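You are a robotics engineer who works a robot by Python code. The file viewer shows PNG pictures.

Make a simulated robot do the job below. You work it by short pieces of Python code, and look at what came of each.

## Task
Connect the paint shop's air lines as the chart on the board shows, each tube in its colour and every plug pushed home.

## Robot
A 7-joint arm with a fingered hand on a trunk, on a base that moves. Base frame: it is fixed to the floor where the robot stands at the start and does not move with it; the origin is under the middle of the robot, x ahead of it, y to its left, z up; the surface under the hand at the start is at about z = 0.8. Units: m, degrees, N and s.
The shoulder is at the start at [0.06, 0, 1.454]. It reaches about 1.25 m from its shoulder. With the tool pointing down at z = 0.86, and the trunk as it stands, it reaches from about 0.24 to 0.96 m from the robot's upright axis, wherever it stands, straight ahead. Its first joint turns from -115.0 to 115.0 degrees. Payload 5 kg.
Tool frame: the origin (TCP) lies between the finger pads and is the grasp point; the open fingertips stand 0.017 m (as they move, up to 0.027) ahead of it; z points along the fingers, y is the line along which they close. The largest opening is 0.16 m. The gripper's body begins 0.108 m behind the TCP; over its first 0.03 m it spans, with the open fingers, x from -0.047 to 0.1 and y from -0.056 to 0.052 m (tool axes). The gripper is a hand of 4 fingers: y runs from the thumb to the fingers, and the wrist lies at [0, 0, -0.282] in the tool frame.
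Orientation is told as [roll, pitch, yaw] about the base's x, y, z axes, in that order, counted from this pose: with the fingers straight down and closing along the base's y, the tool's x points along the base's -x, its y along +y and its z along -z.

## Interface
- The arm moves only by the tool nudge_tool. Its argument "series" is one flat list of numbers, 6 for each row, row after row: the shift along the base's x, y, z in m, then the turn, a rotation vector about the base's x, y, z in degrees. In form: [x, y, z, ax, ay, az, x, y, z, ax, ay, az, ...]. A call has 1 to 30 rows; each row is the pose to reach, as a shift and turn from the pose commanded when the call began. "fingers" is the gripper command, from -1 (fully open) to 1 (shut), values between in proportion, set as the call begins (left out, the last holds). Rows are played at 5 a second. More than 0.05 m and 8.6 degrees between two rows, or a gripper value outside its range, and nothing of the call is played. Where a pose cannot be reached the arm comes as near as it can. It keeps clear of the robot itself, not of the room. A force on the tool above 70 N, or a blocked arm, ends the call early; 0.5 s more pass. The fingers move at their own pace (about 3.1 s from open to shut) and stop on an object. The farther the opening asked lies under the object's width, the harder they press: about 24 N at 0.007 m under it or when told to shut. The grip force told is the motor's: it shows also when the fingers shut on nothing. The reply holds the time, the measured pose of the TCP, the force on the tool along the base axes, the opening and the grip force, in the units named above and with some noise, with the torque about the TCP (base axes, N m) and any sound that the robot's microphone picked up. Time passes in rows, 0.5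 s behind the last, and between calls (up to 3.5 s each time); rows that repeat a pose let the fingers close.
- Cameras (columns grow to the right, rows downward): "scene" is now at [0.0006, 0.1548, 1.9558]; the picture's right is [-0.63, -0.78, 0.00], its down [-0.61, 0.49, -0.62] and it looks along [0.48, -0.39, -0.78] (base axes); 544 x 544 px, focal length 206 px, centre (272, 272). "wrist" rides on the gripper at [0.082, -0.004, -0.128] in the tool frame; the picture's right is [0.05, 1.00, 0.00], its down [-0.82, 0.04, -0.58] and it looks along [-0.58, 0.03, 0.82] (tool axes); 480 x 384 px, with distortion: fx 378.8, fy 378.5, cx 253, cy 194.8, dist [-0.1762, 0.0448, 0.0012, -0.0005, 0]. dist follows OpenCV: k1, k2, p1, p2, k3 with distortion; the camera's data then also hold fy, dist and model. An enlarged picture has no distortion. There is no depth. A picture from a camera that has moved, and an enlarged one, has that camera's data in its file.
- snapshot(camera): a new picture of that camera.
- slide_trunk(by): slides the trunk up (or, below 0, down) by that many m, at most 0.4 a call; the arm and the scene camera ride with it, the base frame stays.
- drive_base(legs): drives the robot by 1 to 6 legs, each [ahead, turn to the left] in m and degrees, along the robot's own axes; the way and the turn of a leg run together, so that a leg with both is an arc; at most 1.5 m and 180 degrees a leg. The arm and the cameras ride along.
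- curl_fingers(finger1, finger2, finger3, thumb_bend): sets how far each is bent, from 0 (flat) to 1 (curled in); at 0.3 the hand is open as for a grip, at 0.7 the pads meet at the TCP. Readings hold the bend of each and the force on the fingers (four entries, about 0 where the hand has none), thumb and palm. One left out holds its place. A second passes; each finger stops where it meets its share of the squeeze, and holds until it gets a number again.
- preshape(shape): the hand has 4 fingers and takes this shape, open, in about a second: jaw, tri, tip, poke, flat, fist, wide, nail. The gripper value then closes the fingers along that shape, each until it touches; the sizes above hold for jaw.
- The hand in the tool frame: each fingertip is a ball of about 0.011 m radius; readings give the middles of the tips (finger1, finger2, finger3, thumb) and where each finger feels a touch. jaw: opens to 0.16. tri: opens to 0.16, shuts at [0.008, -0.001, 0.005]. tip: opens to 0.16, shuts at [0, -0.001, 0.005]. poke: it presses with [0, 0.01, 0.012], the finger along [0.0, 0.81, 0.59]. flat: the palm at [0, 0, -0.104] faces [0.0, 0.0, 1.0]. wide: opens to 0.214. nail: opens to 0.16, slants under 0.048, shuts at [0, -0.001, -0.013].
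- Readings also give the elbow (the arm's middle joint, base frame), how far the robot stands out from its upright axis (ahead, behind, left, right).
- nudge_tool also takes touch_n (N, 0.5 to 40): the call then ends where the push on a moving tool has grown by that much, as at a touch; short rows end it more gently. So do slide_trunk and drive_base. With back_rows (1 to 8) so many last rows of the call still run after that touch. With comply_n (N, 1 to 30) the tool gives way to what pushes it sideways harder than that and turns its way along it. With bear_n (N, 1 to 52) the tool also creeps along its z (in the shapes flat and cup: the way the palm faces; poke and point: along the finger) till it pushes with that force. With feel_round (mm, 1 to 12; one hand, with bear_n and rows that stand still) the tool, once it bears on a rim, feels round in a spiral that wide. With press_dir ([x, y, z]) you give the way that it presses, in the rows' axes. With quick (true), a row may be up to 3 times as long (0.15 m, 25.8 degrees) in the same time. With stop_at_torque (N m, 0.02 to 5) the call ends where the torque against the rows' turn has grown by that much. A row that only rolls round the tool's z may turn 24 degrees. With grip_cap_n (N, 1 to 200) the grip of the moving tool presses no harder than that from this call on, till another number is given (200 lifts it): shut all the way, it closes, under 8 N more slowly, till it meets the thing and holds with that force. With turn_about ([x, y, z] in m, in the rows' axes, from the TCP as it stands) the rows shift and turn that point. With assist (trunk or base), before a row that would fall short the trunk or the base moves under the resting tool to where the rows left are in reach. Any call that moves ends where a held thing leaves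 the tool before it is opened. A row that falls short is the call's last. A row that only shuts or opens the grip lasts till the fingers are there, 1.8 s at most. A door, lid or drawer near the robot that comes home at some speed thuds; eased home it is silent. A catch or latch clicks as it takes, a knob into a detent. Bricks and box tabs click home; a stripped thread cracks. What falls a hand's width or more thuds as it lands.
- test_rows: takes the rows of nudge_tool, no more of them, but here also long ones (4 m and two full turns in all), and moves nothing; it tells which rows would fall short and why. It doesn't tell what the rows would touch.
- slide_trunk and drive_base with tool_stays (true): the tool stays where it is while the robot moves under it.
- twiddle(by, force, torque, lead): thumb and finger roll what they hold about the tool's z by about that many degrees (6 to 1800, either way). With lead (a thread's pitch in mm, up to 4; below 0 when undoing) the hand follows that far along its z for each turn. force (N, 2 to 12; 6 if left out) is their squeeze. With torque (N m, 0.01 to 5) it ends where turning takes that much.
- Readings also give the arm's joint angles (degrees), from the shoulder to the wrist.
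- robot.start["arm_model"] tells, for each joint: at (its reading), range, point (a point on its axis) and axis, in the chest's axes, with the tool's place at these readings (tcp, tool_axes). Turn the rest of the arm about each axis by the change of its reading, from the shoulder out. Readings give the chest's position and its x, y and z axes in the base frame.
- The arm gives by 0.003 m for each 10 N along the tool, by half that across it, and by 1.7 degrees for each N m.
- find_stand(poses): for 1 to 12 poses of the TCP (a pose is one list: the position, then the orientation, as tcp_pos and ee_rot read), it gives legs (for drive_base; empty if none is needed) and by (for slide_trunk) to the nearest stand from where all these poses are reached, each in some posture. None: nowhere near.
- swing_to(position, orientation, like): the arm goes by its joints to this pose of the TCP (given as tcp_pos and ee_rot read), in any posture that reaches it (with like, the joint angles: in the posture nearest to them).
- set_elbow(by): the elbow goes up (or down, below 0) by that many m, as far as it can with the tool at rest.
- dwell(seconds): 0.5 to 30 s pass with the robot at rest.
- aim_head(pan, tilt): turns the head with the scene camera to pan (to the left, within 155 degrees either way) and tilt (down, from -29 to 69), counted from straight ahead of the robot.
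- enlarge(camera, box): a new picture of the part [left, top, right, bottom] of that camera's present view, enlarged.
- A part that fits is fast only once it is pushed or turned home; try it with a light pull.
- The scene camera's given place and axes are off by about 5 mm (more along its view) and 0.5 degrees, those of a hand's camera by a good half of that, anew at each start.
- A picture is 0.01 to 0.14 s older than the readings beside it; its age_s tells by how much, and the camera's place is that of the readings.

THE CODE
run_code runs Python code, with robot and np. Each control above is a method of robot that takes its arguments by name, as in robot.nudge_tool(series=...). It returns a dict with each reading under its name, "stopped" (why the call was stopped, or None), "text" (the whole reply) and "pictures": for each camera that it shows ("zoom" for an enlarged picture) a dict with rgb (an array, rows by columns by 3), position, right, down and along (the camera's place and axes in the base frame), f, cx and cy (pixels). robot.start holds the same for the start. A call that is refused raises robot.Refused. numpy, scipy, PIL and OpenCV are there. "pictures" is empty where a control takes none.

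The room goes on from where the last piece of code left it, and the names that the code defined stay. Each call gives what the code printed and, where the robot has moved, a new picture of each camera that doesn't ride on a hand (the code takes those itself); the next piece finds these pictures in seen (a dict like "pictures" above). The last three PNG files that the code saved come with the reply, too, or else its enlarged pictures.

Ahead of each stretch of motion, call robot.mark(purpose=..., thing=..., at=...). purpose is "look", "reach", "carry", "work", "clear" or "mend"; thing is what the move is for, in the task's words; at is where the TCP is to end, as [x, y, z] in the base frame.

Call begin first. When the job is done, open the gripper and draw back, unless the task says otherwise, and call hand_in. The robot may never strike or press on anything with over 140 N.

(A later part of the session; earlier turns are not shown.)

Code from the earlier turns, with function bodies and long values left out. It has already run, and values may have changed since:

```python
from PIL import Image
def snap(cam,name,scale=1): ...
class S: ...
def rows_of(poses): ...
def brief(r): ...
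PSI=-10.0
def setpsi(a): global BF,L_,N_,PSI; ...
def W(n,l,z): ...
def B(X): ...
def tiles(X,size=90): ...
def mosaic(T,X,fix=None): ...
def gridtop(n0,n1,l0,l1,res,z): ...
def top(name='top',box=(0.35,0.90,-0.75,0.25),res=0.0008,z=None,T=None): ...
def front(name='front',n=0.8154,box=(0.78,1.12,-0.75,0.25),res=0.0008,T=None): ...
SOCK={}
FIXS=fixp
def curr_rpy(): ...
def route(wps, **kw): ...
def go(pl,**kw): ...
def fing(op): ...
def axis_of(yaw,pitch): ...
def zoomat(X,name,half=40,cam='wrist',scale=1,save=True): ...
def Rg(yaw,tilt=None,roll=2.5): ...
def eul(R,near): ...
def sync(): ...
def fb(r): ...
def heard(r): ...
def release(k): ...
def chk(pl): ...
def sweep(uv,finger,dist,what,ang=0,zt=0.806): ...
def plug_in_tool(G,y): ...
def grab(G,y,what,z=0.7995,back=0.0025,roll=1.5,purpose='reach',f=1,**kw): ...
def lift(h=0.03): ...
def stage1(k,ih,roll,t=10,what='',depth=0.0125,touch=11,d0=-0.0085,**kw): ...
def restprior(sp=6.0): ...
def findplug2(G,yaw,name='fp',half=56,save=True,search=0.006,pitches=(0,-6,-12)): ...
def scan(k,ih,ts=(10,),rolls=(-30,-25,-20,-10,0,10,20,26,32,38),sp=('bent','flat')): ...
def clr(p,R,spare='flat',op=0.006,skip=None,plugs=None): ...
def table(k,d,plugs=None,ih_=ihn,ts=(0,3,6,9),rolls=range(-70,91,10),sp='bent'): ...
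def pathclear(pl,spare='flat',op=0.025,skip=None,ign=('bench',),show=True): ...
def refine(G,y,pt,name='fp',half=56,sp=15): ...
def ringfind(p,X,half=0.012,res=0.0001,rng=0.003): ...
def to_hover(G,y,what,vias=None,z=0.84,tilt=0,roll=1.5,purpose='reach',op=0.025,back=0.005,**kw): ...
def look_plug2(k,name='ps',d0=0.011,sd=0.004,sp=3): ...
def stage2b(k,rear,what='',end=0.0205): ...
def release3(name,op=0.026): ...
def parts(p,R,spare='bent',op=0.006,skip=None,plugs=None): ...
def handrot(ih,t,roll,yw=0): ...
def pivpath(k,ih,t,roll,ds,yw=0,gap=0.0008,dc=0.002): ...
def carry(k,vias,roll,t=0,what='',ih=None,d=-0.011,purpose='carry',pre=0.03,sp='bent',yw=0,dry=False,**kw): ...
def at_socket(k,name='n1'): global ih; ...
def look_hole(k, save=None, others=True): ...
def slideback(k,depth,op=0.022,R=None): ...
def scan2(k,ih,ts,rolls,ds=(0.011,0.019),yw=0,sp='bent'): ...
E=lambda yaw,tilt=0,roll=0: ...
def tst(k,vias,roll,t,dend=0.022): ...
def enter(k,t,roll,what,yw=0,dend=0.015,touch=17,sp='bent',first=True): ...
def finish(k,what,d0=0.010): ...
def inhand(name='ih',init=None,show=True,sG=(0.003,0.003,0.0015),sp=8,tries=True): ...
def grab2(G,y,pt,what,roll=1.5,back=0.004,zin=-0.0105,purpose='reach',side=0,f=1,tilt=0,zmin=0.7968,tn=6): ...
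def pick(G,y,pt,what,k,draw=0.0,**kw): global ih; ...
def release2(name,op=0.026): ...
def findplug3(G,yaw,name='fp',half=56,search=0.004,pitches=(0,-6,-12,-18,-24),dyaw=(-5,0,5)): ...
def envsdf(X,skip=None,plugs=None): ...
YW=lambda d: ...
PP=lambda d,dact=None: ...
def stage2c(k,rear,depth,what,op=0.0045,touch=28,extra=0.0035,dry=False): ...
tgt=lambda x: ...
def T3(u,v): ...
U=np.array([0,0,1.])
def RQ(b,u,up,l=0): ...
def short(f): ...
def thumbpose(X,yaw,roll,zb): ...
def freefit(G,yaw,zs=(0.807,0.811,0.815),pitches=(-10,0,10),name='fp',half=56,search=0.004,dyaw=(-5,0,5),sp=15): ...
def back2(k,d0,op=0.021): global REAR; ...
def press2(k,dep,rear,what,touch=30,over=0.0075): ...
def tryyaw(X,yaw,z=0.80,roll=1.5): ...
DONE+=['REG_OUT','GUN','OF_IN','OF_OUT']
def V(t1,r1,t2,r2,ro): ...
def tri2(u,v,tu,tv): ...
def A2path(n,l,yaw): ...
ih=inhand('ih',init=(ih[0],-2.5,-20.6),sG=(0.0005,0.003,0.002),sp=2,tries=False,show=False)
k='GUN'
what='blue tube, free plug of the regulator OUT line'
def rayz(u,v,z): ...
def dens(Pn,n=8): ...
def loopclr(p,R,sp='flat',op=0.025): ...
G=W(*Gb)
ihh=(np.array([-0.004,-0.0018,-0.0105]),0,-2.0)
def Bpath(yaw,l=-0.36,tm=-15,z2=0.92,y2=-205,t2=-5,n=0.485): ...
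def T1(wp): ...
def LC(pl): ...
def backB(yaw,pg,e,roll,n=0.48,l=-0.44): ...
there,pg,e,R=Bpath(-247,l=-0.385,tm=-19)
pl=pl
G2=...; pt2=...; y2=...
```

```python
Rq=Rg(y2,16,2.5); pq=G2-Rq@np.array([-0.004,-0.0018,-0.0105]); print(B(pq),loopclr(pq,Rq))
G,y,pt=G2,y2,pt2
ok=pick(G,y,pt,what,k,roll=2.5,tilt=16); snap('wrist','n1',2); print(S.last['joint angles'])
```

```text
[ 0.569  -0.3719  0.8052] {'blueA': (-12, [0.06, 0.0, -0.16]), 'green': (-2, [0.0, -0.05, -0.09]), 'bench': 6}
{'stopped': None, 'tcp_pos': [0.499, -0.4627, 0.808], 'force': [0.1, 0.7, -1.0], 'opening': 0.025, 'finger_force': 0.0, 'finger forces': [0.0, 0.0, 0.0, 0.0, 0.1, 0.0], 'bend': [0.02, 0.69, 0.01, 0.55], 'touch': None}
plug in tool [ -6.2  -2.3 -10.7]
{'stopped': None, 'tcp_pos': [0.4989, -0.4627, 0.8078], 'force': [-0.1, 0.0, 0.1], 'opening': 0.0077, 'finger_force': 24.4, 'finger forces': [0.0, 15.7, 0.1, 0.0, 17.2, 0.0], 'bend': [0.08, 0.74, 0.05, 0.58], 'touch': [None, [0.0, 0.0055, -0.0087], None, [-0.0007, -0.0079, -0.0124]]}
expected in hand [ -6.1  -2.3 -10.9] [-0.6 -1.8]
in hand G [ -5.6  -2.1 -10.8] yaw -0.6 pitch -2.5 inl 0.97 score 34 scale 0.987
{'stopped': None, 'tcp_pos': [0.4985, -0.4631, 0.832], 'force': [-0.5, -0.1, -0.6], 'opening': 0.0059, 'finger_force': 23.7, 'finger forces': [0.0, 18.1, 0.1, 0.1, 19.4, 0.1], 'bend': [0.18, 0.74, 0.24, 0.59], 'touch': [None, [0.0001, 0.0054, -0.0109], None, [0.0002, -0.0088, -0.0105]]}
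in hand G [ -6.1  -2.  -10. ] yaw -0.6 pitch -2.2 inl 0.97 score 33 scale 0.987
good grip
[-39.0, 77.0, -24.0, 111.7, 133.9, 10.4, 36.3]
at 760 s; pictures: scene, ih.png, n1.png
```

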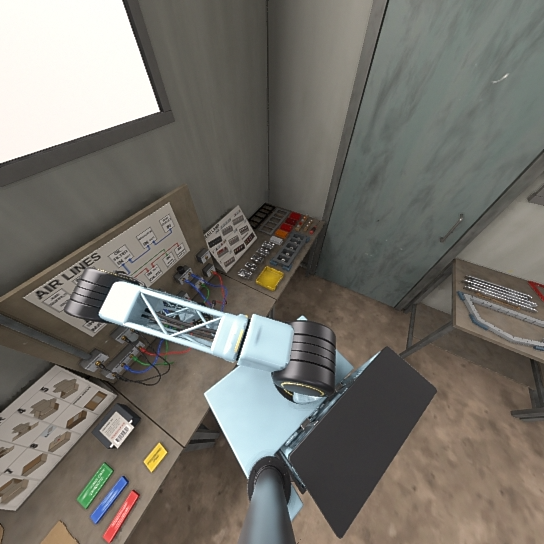

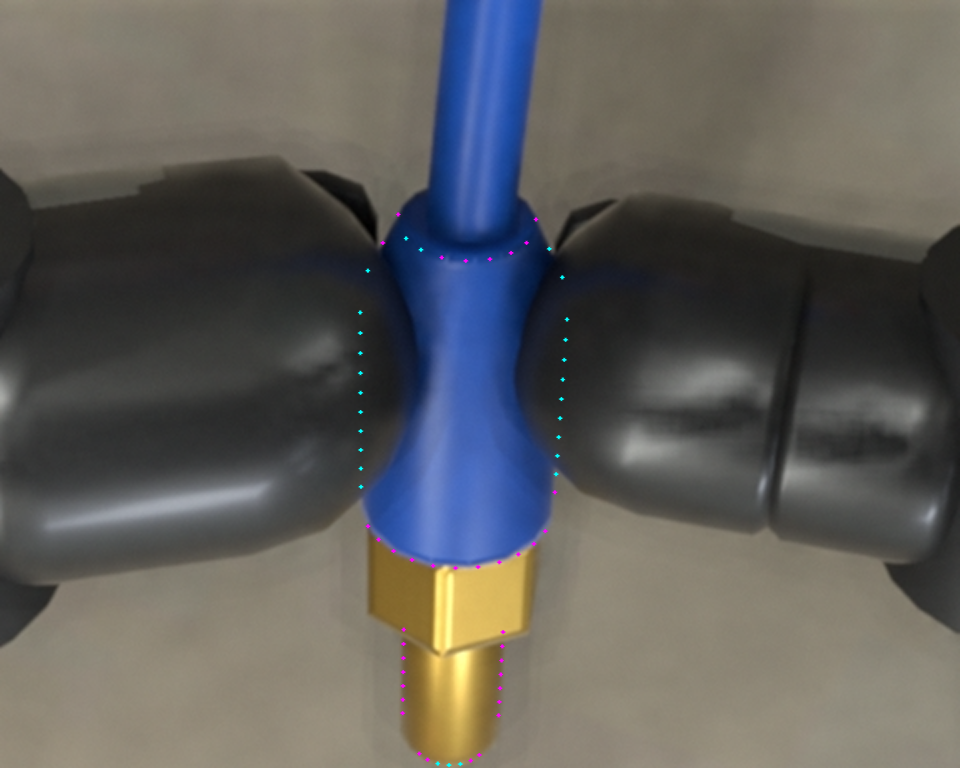

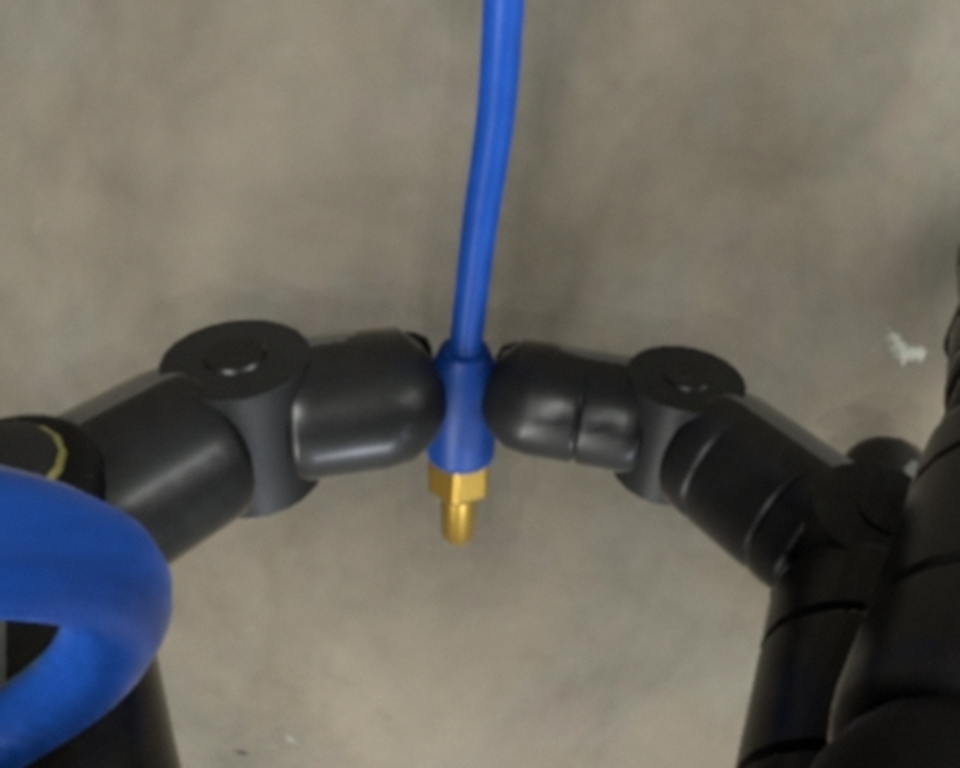

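```python
sync(); e=curr_rpy(); print(e, B(S.p))
scan2(k,ih,(1,3),(0,15,20,25,30,35))
side=axis_of(y+90,0)
for roll in (25,32):
  for l0 in (-0.40,-0.43):
    vias=[(S.p+side*0.072+U*0.012,e),(W(0.485,l0-0.01,0.92),E(-205,-5,2)),(W(0.49,l0-0.07,1.0),E(-150,-17,2)),(W(0.535,-0.58,1.06),E(-75,-15,5)),(W(0.64,-0.625,1.065),E(-15,-8,roll*0.75))]
    print(roll,l0,tst(k,vias,roll,2))
p1,R1=pivpath(k,ih,2,25,[-0.011])[0]
pl=route(vias+[(p1,eul(R1,PSI))],step=0.035,astep=8.3,blend=0.02); c=[loopclr(p_,R_,'bent',0.006) for p_,R_ in pl]; print(' '.join('%d/%d'%(x['blueA'][0],x['green'][0]) for x in c))
```

```text
[   2.8079   15.6902 -258.7289] [ 0.5694 -0.3726  0.8294]
GUN t 1 0:14/11 15:14/11 20:15/11 25:17/11 30:19/11 35:19/11
GUN t 3 0:14/11 15:13/11 20:15/11 25:17/11 30:19/11 35:19/11
25 -0.4 every row is in reach
25 -0.43 every row is in reach
32 -0.4 every row is in reach
32 -0.43 every row is in reach
-12/-4 -8/25 17/45 21/52 25/62 31/74 35/87 39/101 45/115 53/129 58/143 62/158 68/172 76/179 85/181 94/174 101/167 108/162 116/159 126/158 128/159 124/161 121/165 119/170 116/173 112/174 110/177 110/180 112/184 116/189 121/194 128/198 120/190 108/176 96/165 93/162
at 760 s; pictures: scene
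```

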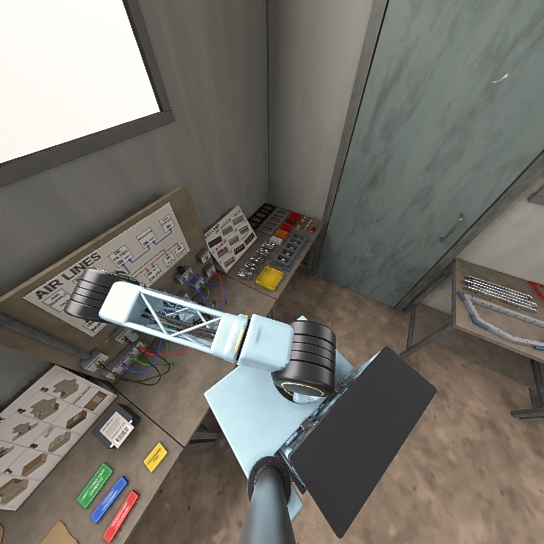

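```python
roll=30; l0=-0.425
vias=[(S.p+side*0.072+U*0.012,e),(W(0.485,l0-0.01,0.92),E(-205,-5,2)),(W(0.485,l0-0.07,1.0),E(-150,-17,2)),(W(0.53,-0.58,1.065),E(-75,-15,5)),(W(0.64,-0.625,1.07),E(-15,-8,roll*0.75))]
s_=tst(k,vias,roll,2); print(s_)
if s_.startswith('every'):
    r=carry(k,vias,roll,t=2,what=what+' to GUN OUTLET',ih=ih,step=0.035)
    if r is not None and not r['stopped']: at_socket(k); print(S.ihq, S.last['joint angles']); zoomat(W(0.68,-0.5,1.0),'z1',45,cam='scene',scale=2)
```

```text
every row is in reach
clear 14 19 32 47 62 77 91 102 113 124 126 124 121 122 125 131 137 145 138 131 125 120 117 117 113 107 104 102 96 92 90 88 73 57 43 33 bench
36 {'stopped': None, 'clock': 769.5, 'tcp_pos': [0.63, -0.725, 1.0414], 'ee_rot': [30.2, -4.1, -10.9], 'force': [0.2, 0.2, -0.3], 'moment': [0.0, -0.02, -0.02], 'opening': 0.0053, 'finger_force': 23.8, 'joint angles': [29.5, 73.3, 27.1, 65.5, -0.2, 59.9, -128.8]}
{'stopped': None, 'tcp_pos': [0.63, -0.725, 1.0414], 'force': [0.2, 0.2, -0.3], 'opening': 0.0053, 'finger_force': 23.8, 'finger forces': [0.0, 17.8, 0.1, 0.0, 17.9, 0.1], 'bend': [0.27, 0.74, 0.27, 0.59], 'touch': [None, [0.0008, 0.0048, -0.0102], None, [0.0001, -0.0082, -0.0105]]}
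holes [('GUN', 0.6, [-0.6, 1.0])] offset [ 0.5 -0.4  0.6]
in hand G [-6.2 -2.1 -8.7] yaw -0.8 pitch 0.3 inl 0.94 score 31 scale 0.995
tip from mouth (n,l,z) mm [-11.   -1.8  -0.2] plug yaw -2.4 pitch 3.8
(0.9444444444444444, np.float64(30.589257534510562)) [29.5, 73.3, 27.1, 65.5, -0.2, 59.9, -128.8]
at 770 s; pictures: scene, ih.png, n1.png, z1.png
```

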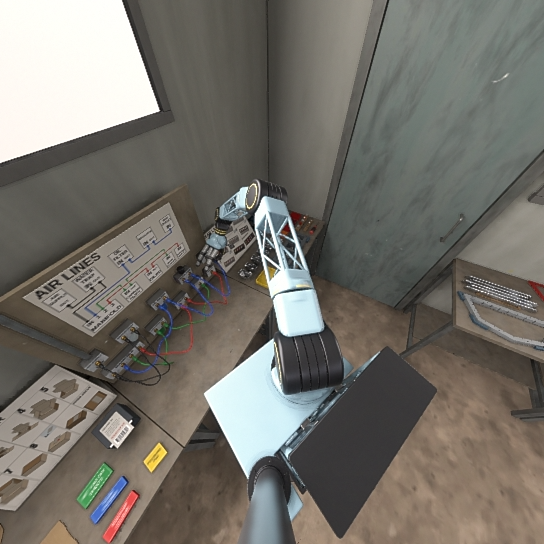

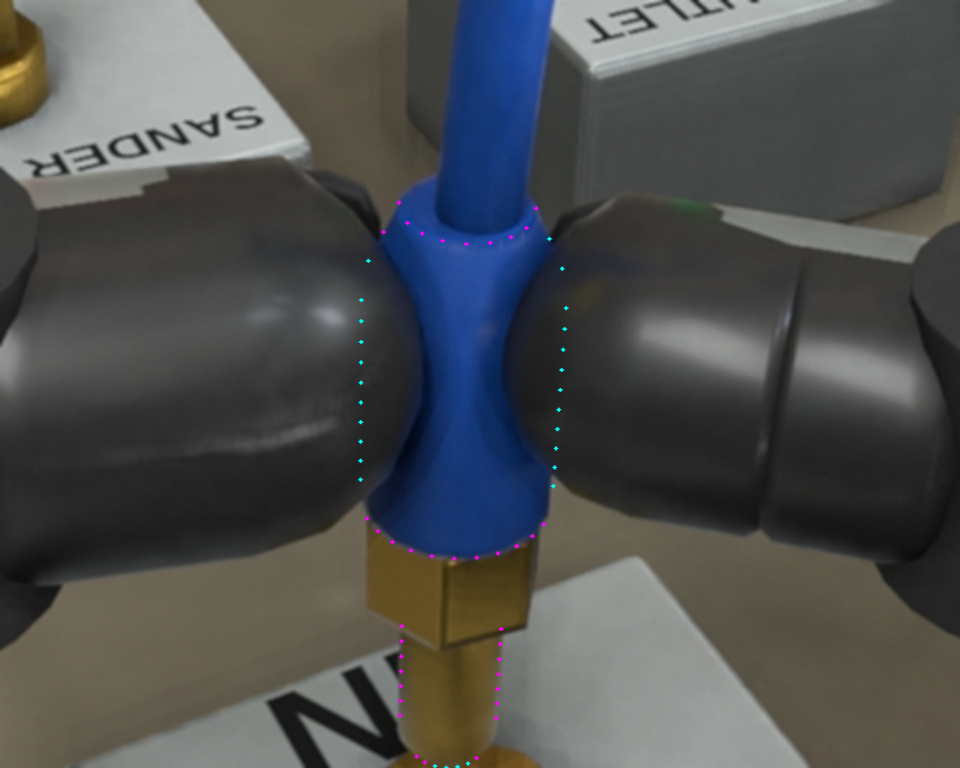

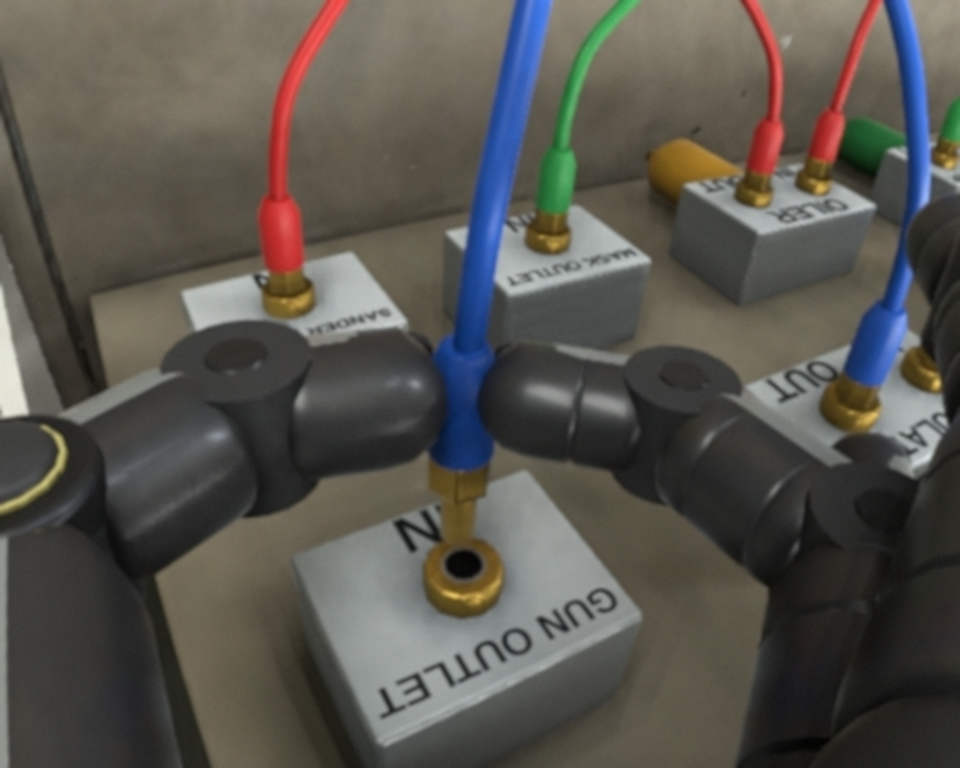

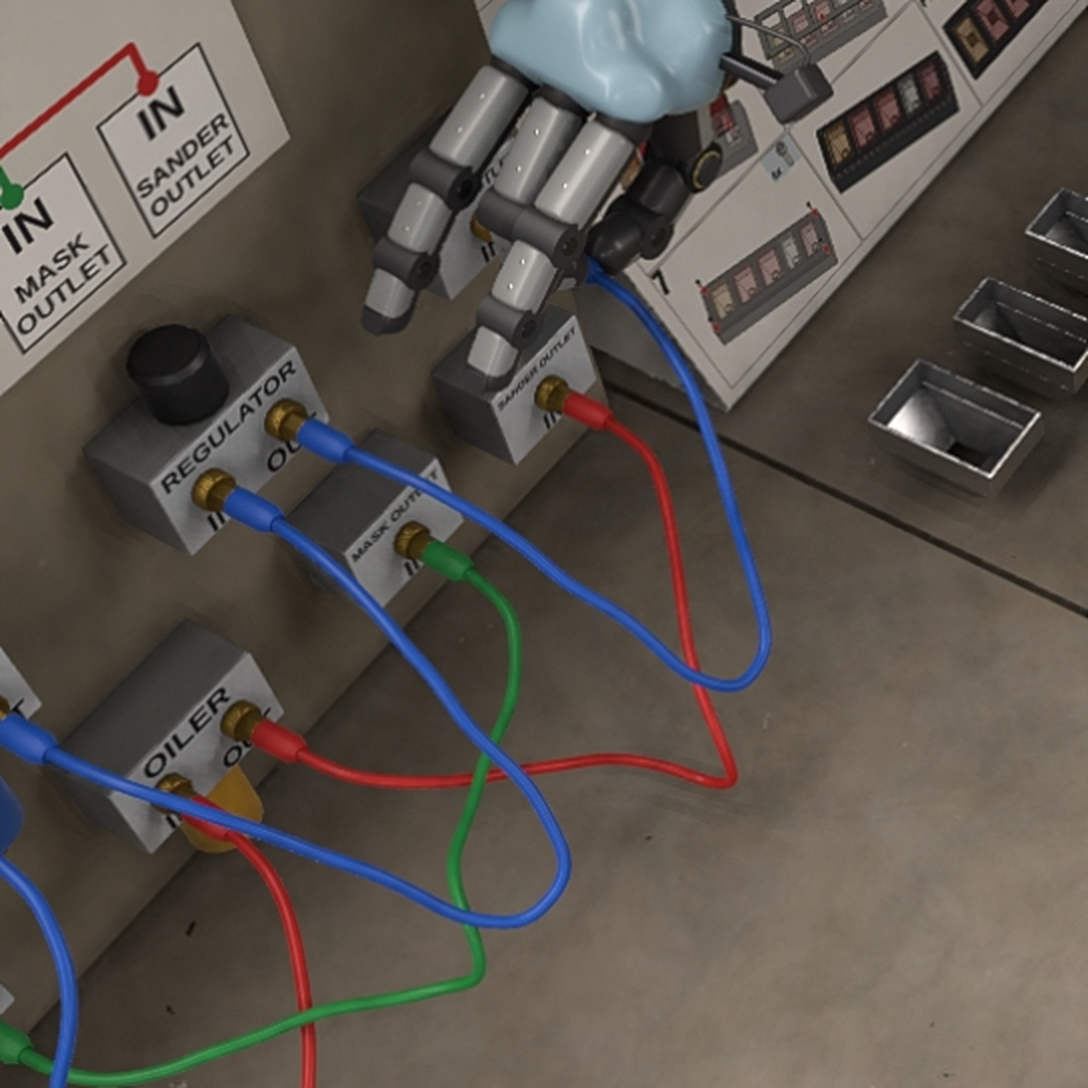

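```python
r=enter(k,0.5,roll,what+' into GUN OUTLET',dend=0.0245,touch=25)
if r is not None: print(r['text'][-120:])
```

```text
holes [('GUN', 0.41, [-0.6, -0.2])] offset [ 0.1 -0.5 -0.2]
tip from mouth (n,l,z) mm [-2.8  0.   0.3] plug yaw -0.4 pitch 0.3
clear 28 26 25 24 23 23 22 21 20 19 17 15 13 11 bossGUN
{'stopped': None, 'tcp_pos': [0.6438, -0.7272, 1.0443], 'force': [0.0, 0.5, -0.7], 'opening': 0.0053, 'finger_force': 23.9, 'finger forces': [0.1, 17.8, 0.1, 0.0, 18.0, 0.1], 'bend': [0.27, 0.74, 0.27, 0.59], 'touch': [None, [-0.0005, 0.0042, -0.0095], None, [0.0002, -0.0078, -0.0102]]}
{'stopped': None, 'tcp_pos': [0.6569, -0.732, 1.0441], 'force': [-16.3, 3.4, 2.5], 'opening': 0.0045, 'finger_force': 24.0, 'finger forces': [0.0, 23.3, 0.0, 0.0, 21.3, 0.0], 'bend': [0.27, 0.74, 0.27, 0.87], 'touch': [None, [-0.0006, 0.0054, -0.0057], None, [0.0011, -0.0084, -0.0056]]}
['heard: snap']
 0.8513, 0.0004], [-0.001, 0.0001, 1.0]]
head pan, tilt: [-38.8, 51.6]
heard: snap
stops so far: 1, the hardest at 127 N
at 775 s; pictures: scene, n2.png
```

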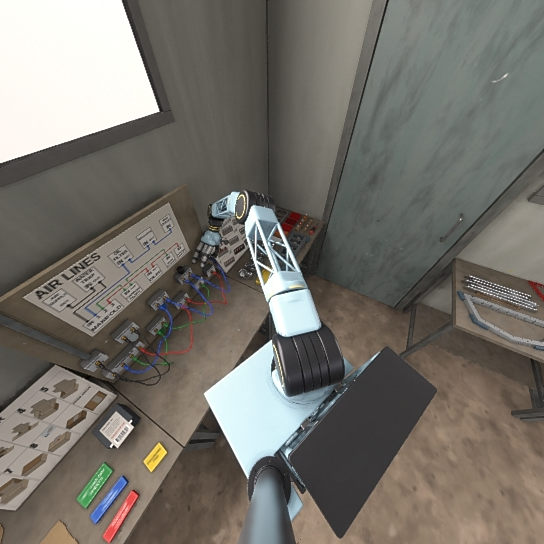

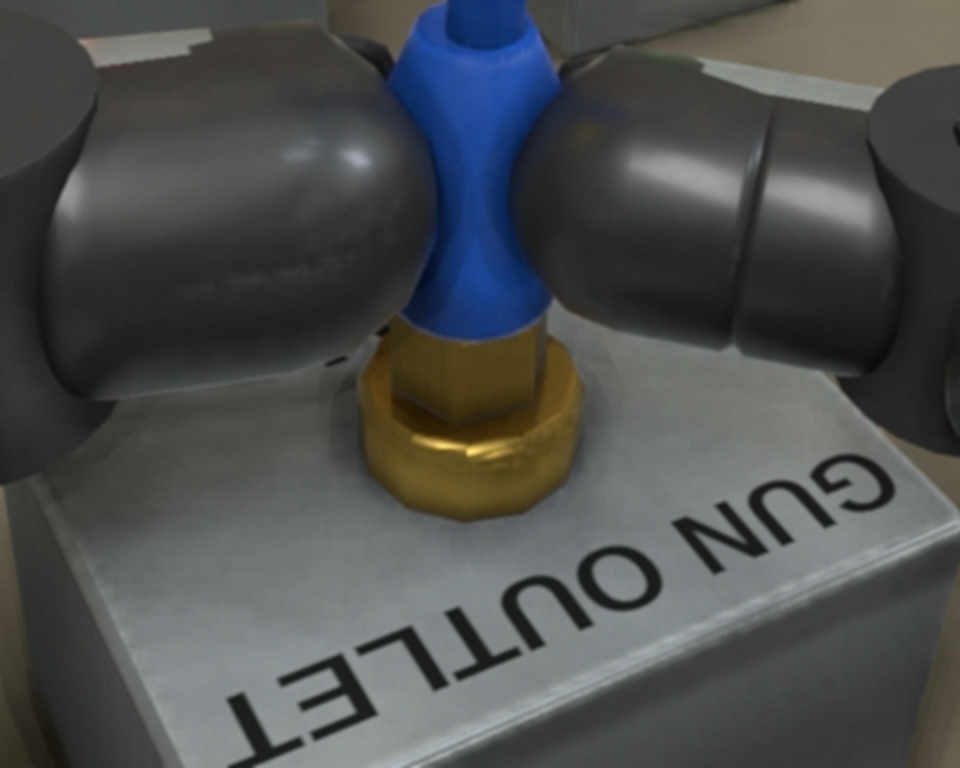

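```python
DONE.append(k); print(len(DONE),len(set(DONE)))
r=release2('GUN OUTLET'); sync(); print(B(S.p))
pl=route([(S.p+U*0.05-N_*0.025-L_*0.005,curr_rpy()),(W(0.60,-0.67,1.18),E(-10,0,18))],step=0.035,astep=8,blend=0.03)
c=pathclear(pl[:2],op=0.05); c2=pathclear(pl[2:],op=0.16)
if not r['stopped'] and min(c,c2)>0.004 and chk(pl):
    robot.mark(purpose='clear',thing='air lines, all connected',at=[float(x) for x in pl[-1][0]])
    r=go(pl,fingers=-1,verbose=False); print(fb(r)); heard(r); sync()
front('front',box=(0.78,1.42,-0.78,0.22)); top('top')
```

```text
18 18
{'stopped': None, 'tcp_pos': [0.6468, -0.7438, 1.0706], 'force': [-0.3, 0.4, -0.7], 'opening': 0.0243, 'finger_force': 0.0, 'finger forces': [0.0, 0.0, 0.0, 0.1, 0.0, 0.1], 'bend': [0.05, 0.69, 0.05, 0.54], 'touch': None}
[ 0.7621 -0.628   1.0675]
clear 29 45 board
clear 70 100 129 152 175 183 board
{'stopped': None, 'tcp_pos': [0.48, -0.7597, 1.1835], 'force': [-0.2, 0.3, 0.8], 'opening': 0.1443, 'finger_force': 0.1, 'finger forces': [0.0, 0.0, 0.0, 0.0, 0.1, 0.1], 'bend': [0.01, 0.32, 0.01, 0.34], 'touch': None}
at 779 s; pictures: scene, front.png, top.png
```

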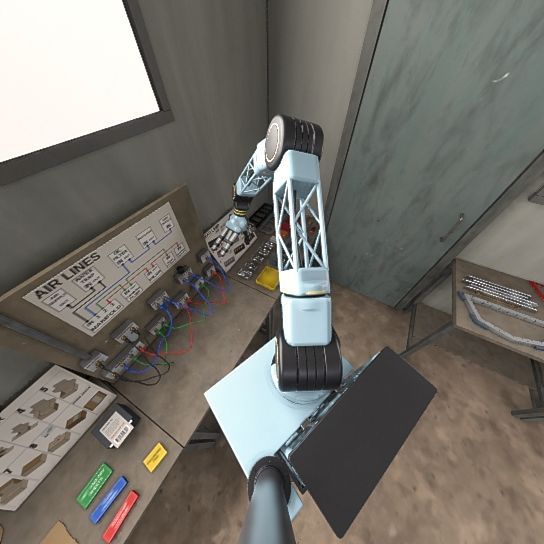

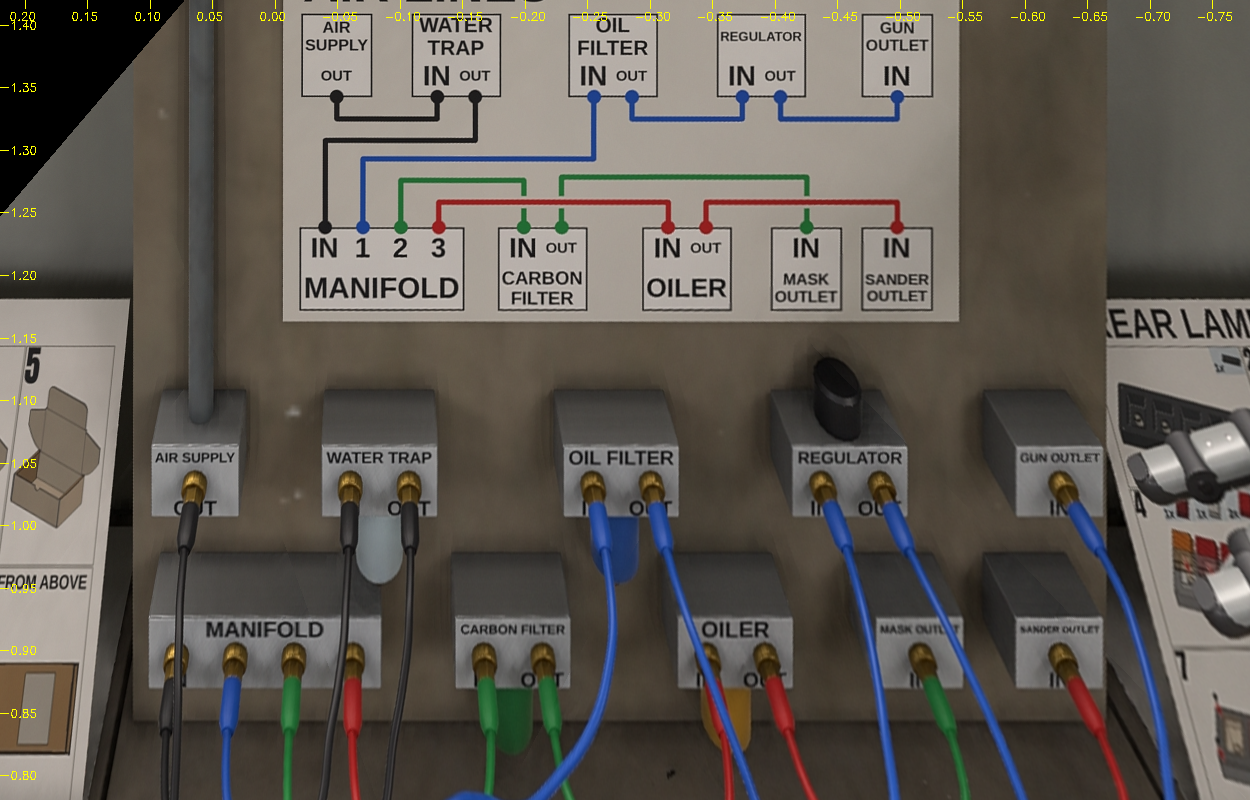

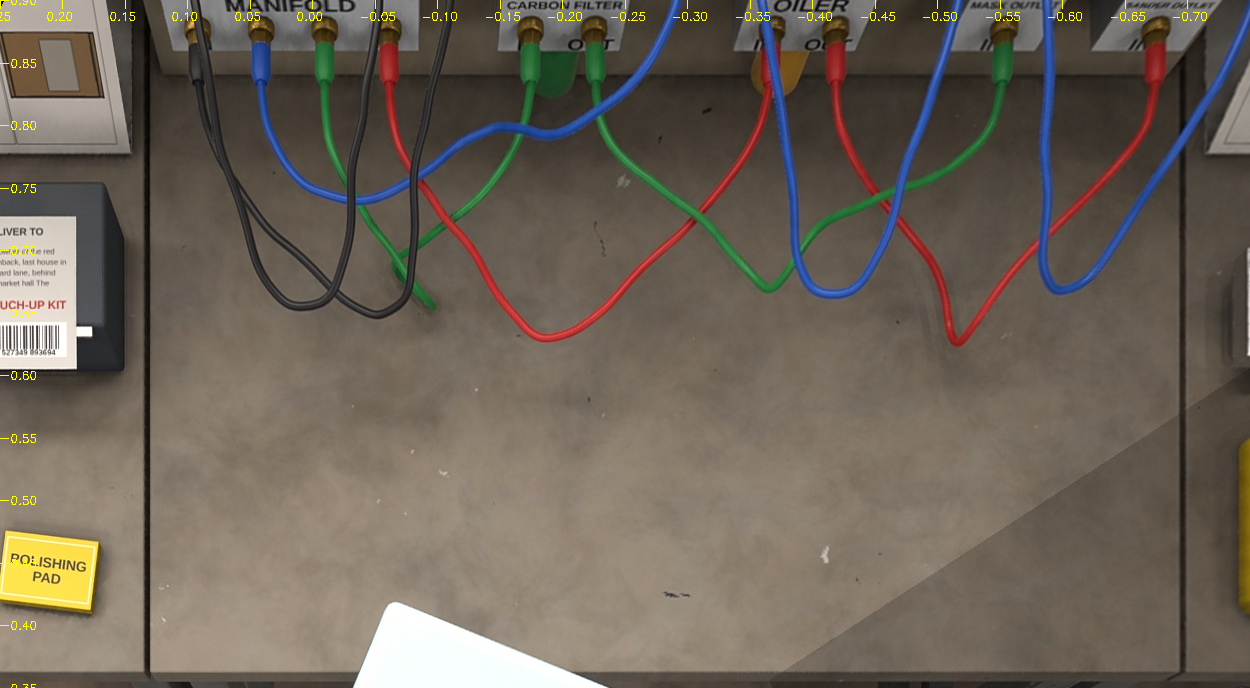

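```python
from PIL import ImageDraw
ks=['AS','WT_IN','WT_OUT','OF_IN','OF_OUT','REG_IN','REG_OUT','GUN','M_IN','M1','M2','M3','CF_IN','CF_OUT','OIL_IN','OIL_OUT','MASK','SAND']
tl=[]
for kk in ks:
    s=B(SOCK[kk]); X=gridtop(s[0]-0.05,s[0]+0.022,s[1]-0.0165,s[1]+0.0165,0.00024,s[2])
    T=tiles(X[::10,::10]); im=Image.fromarray(mosaic(T,X,FIXS)).convert('RGB'); d=ImageDraw.Draw(im); d.text((3,3),kk,fill=(255,255,0)); tl.append(np.array(im))
h=min(t.shape[0] for t in tl); w=min(t.shape[1] for t in tl); tl=[t[:h,:w] for t in tl]
Image.fromarray(np.vstack([np.hstack(tl[:9]),np.hstack(tl[9:])])).save('all.png')
zoomat(W(0.68,0.0,0.97),'z1',45,cam='scene',scale=2)
zoomat(W(0.68,-0.48,0.97),'z2',45,cam='scene',scale=2)
print(sorted(DONE)==sorted(ks))
```

```text
True
at 779 s; pictures: all.png, z1.png, z2.png
```

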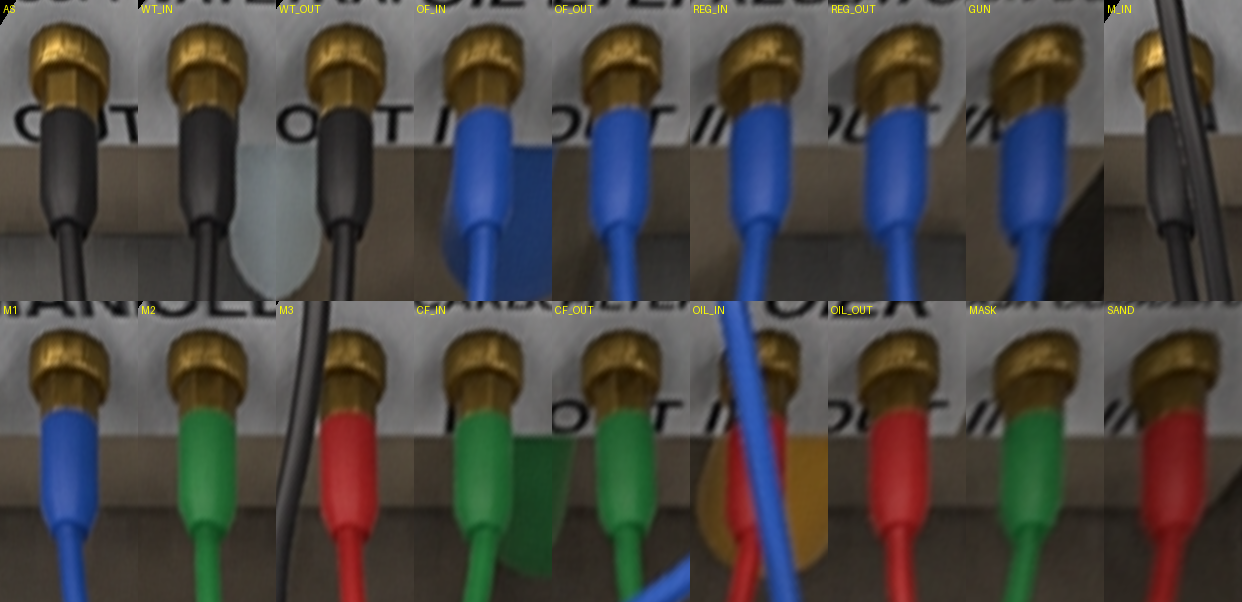

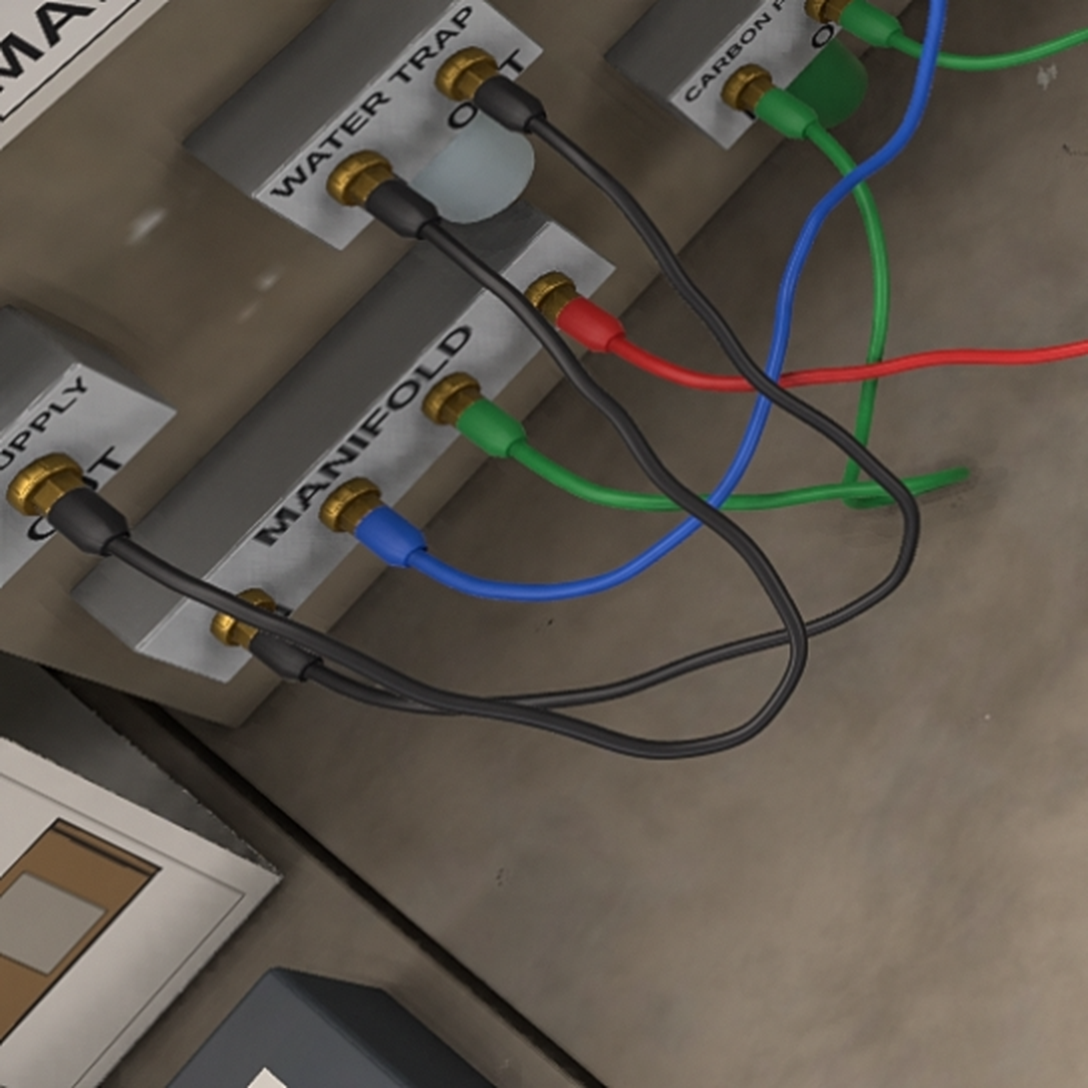

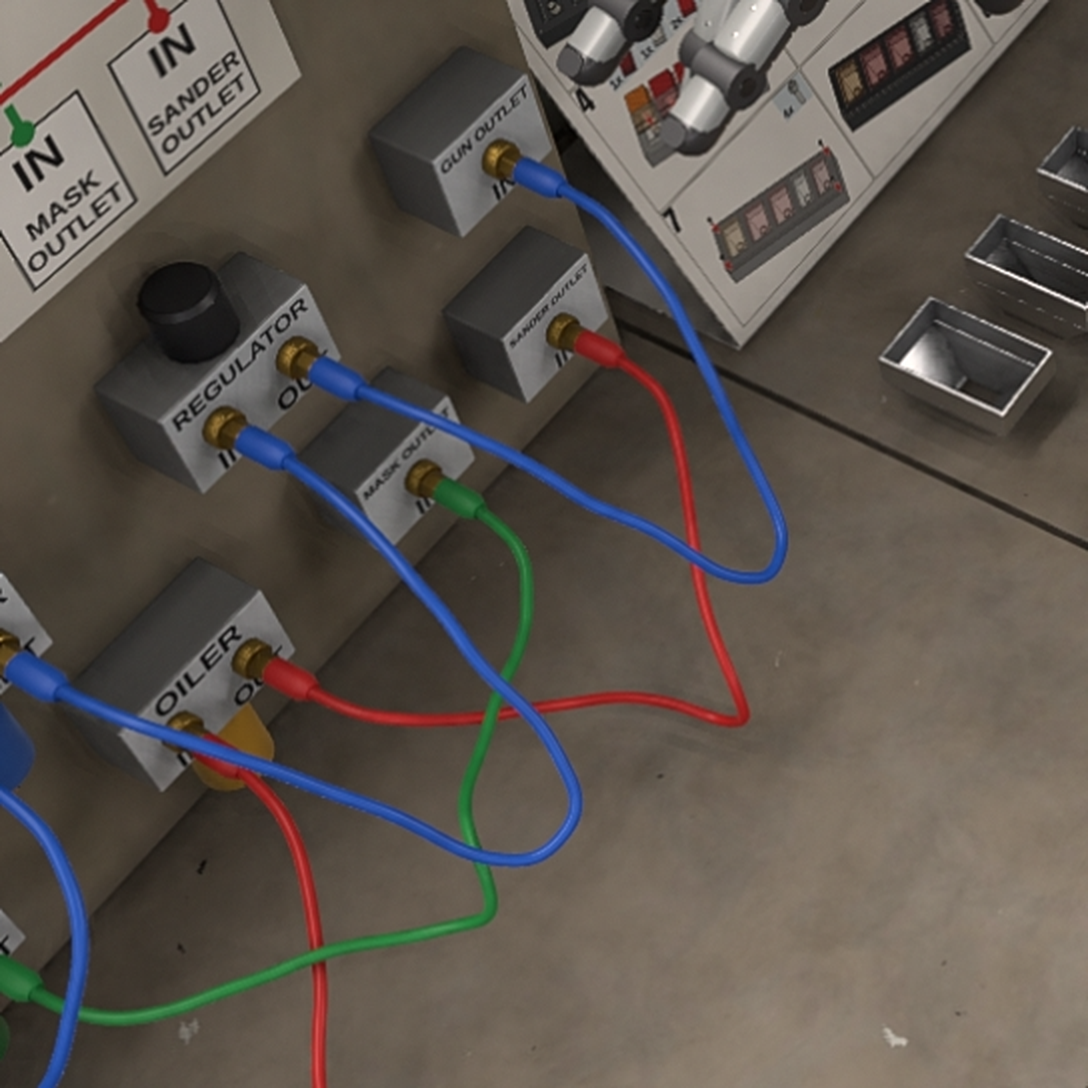

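Request:
hand_in()

```text
Handed in.
```

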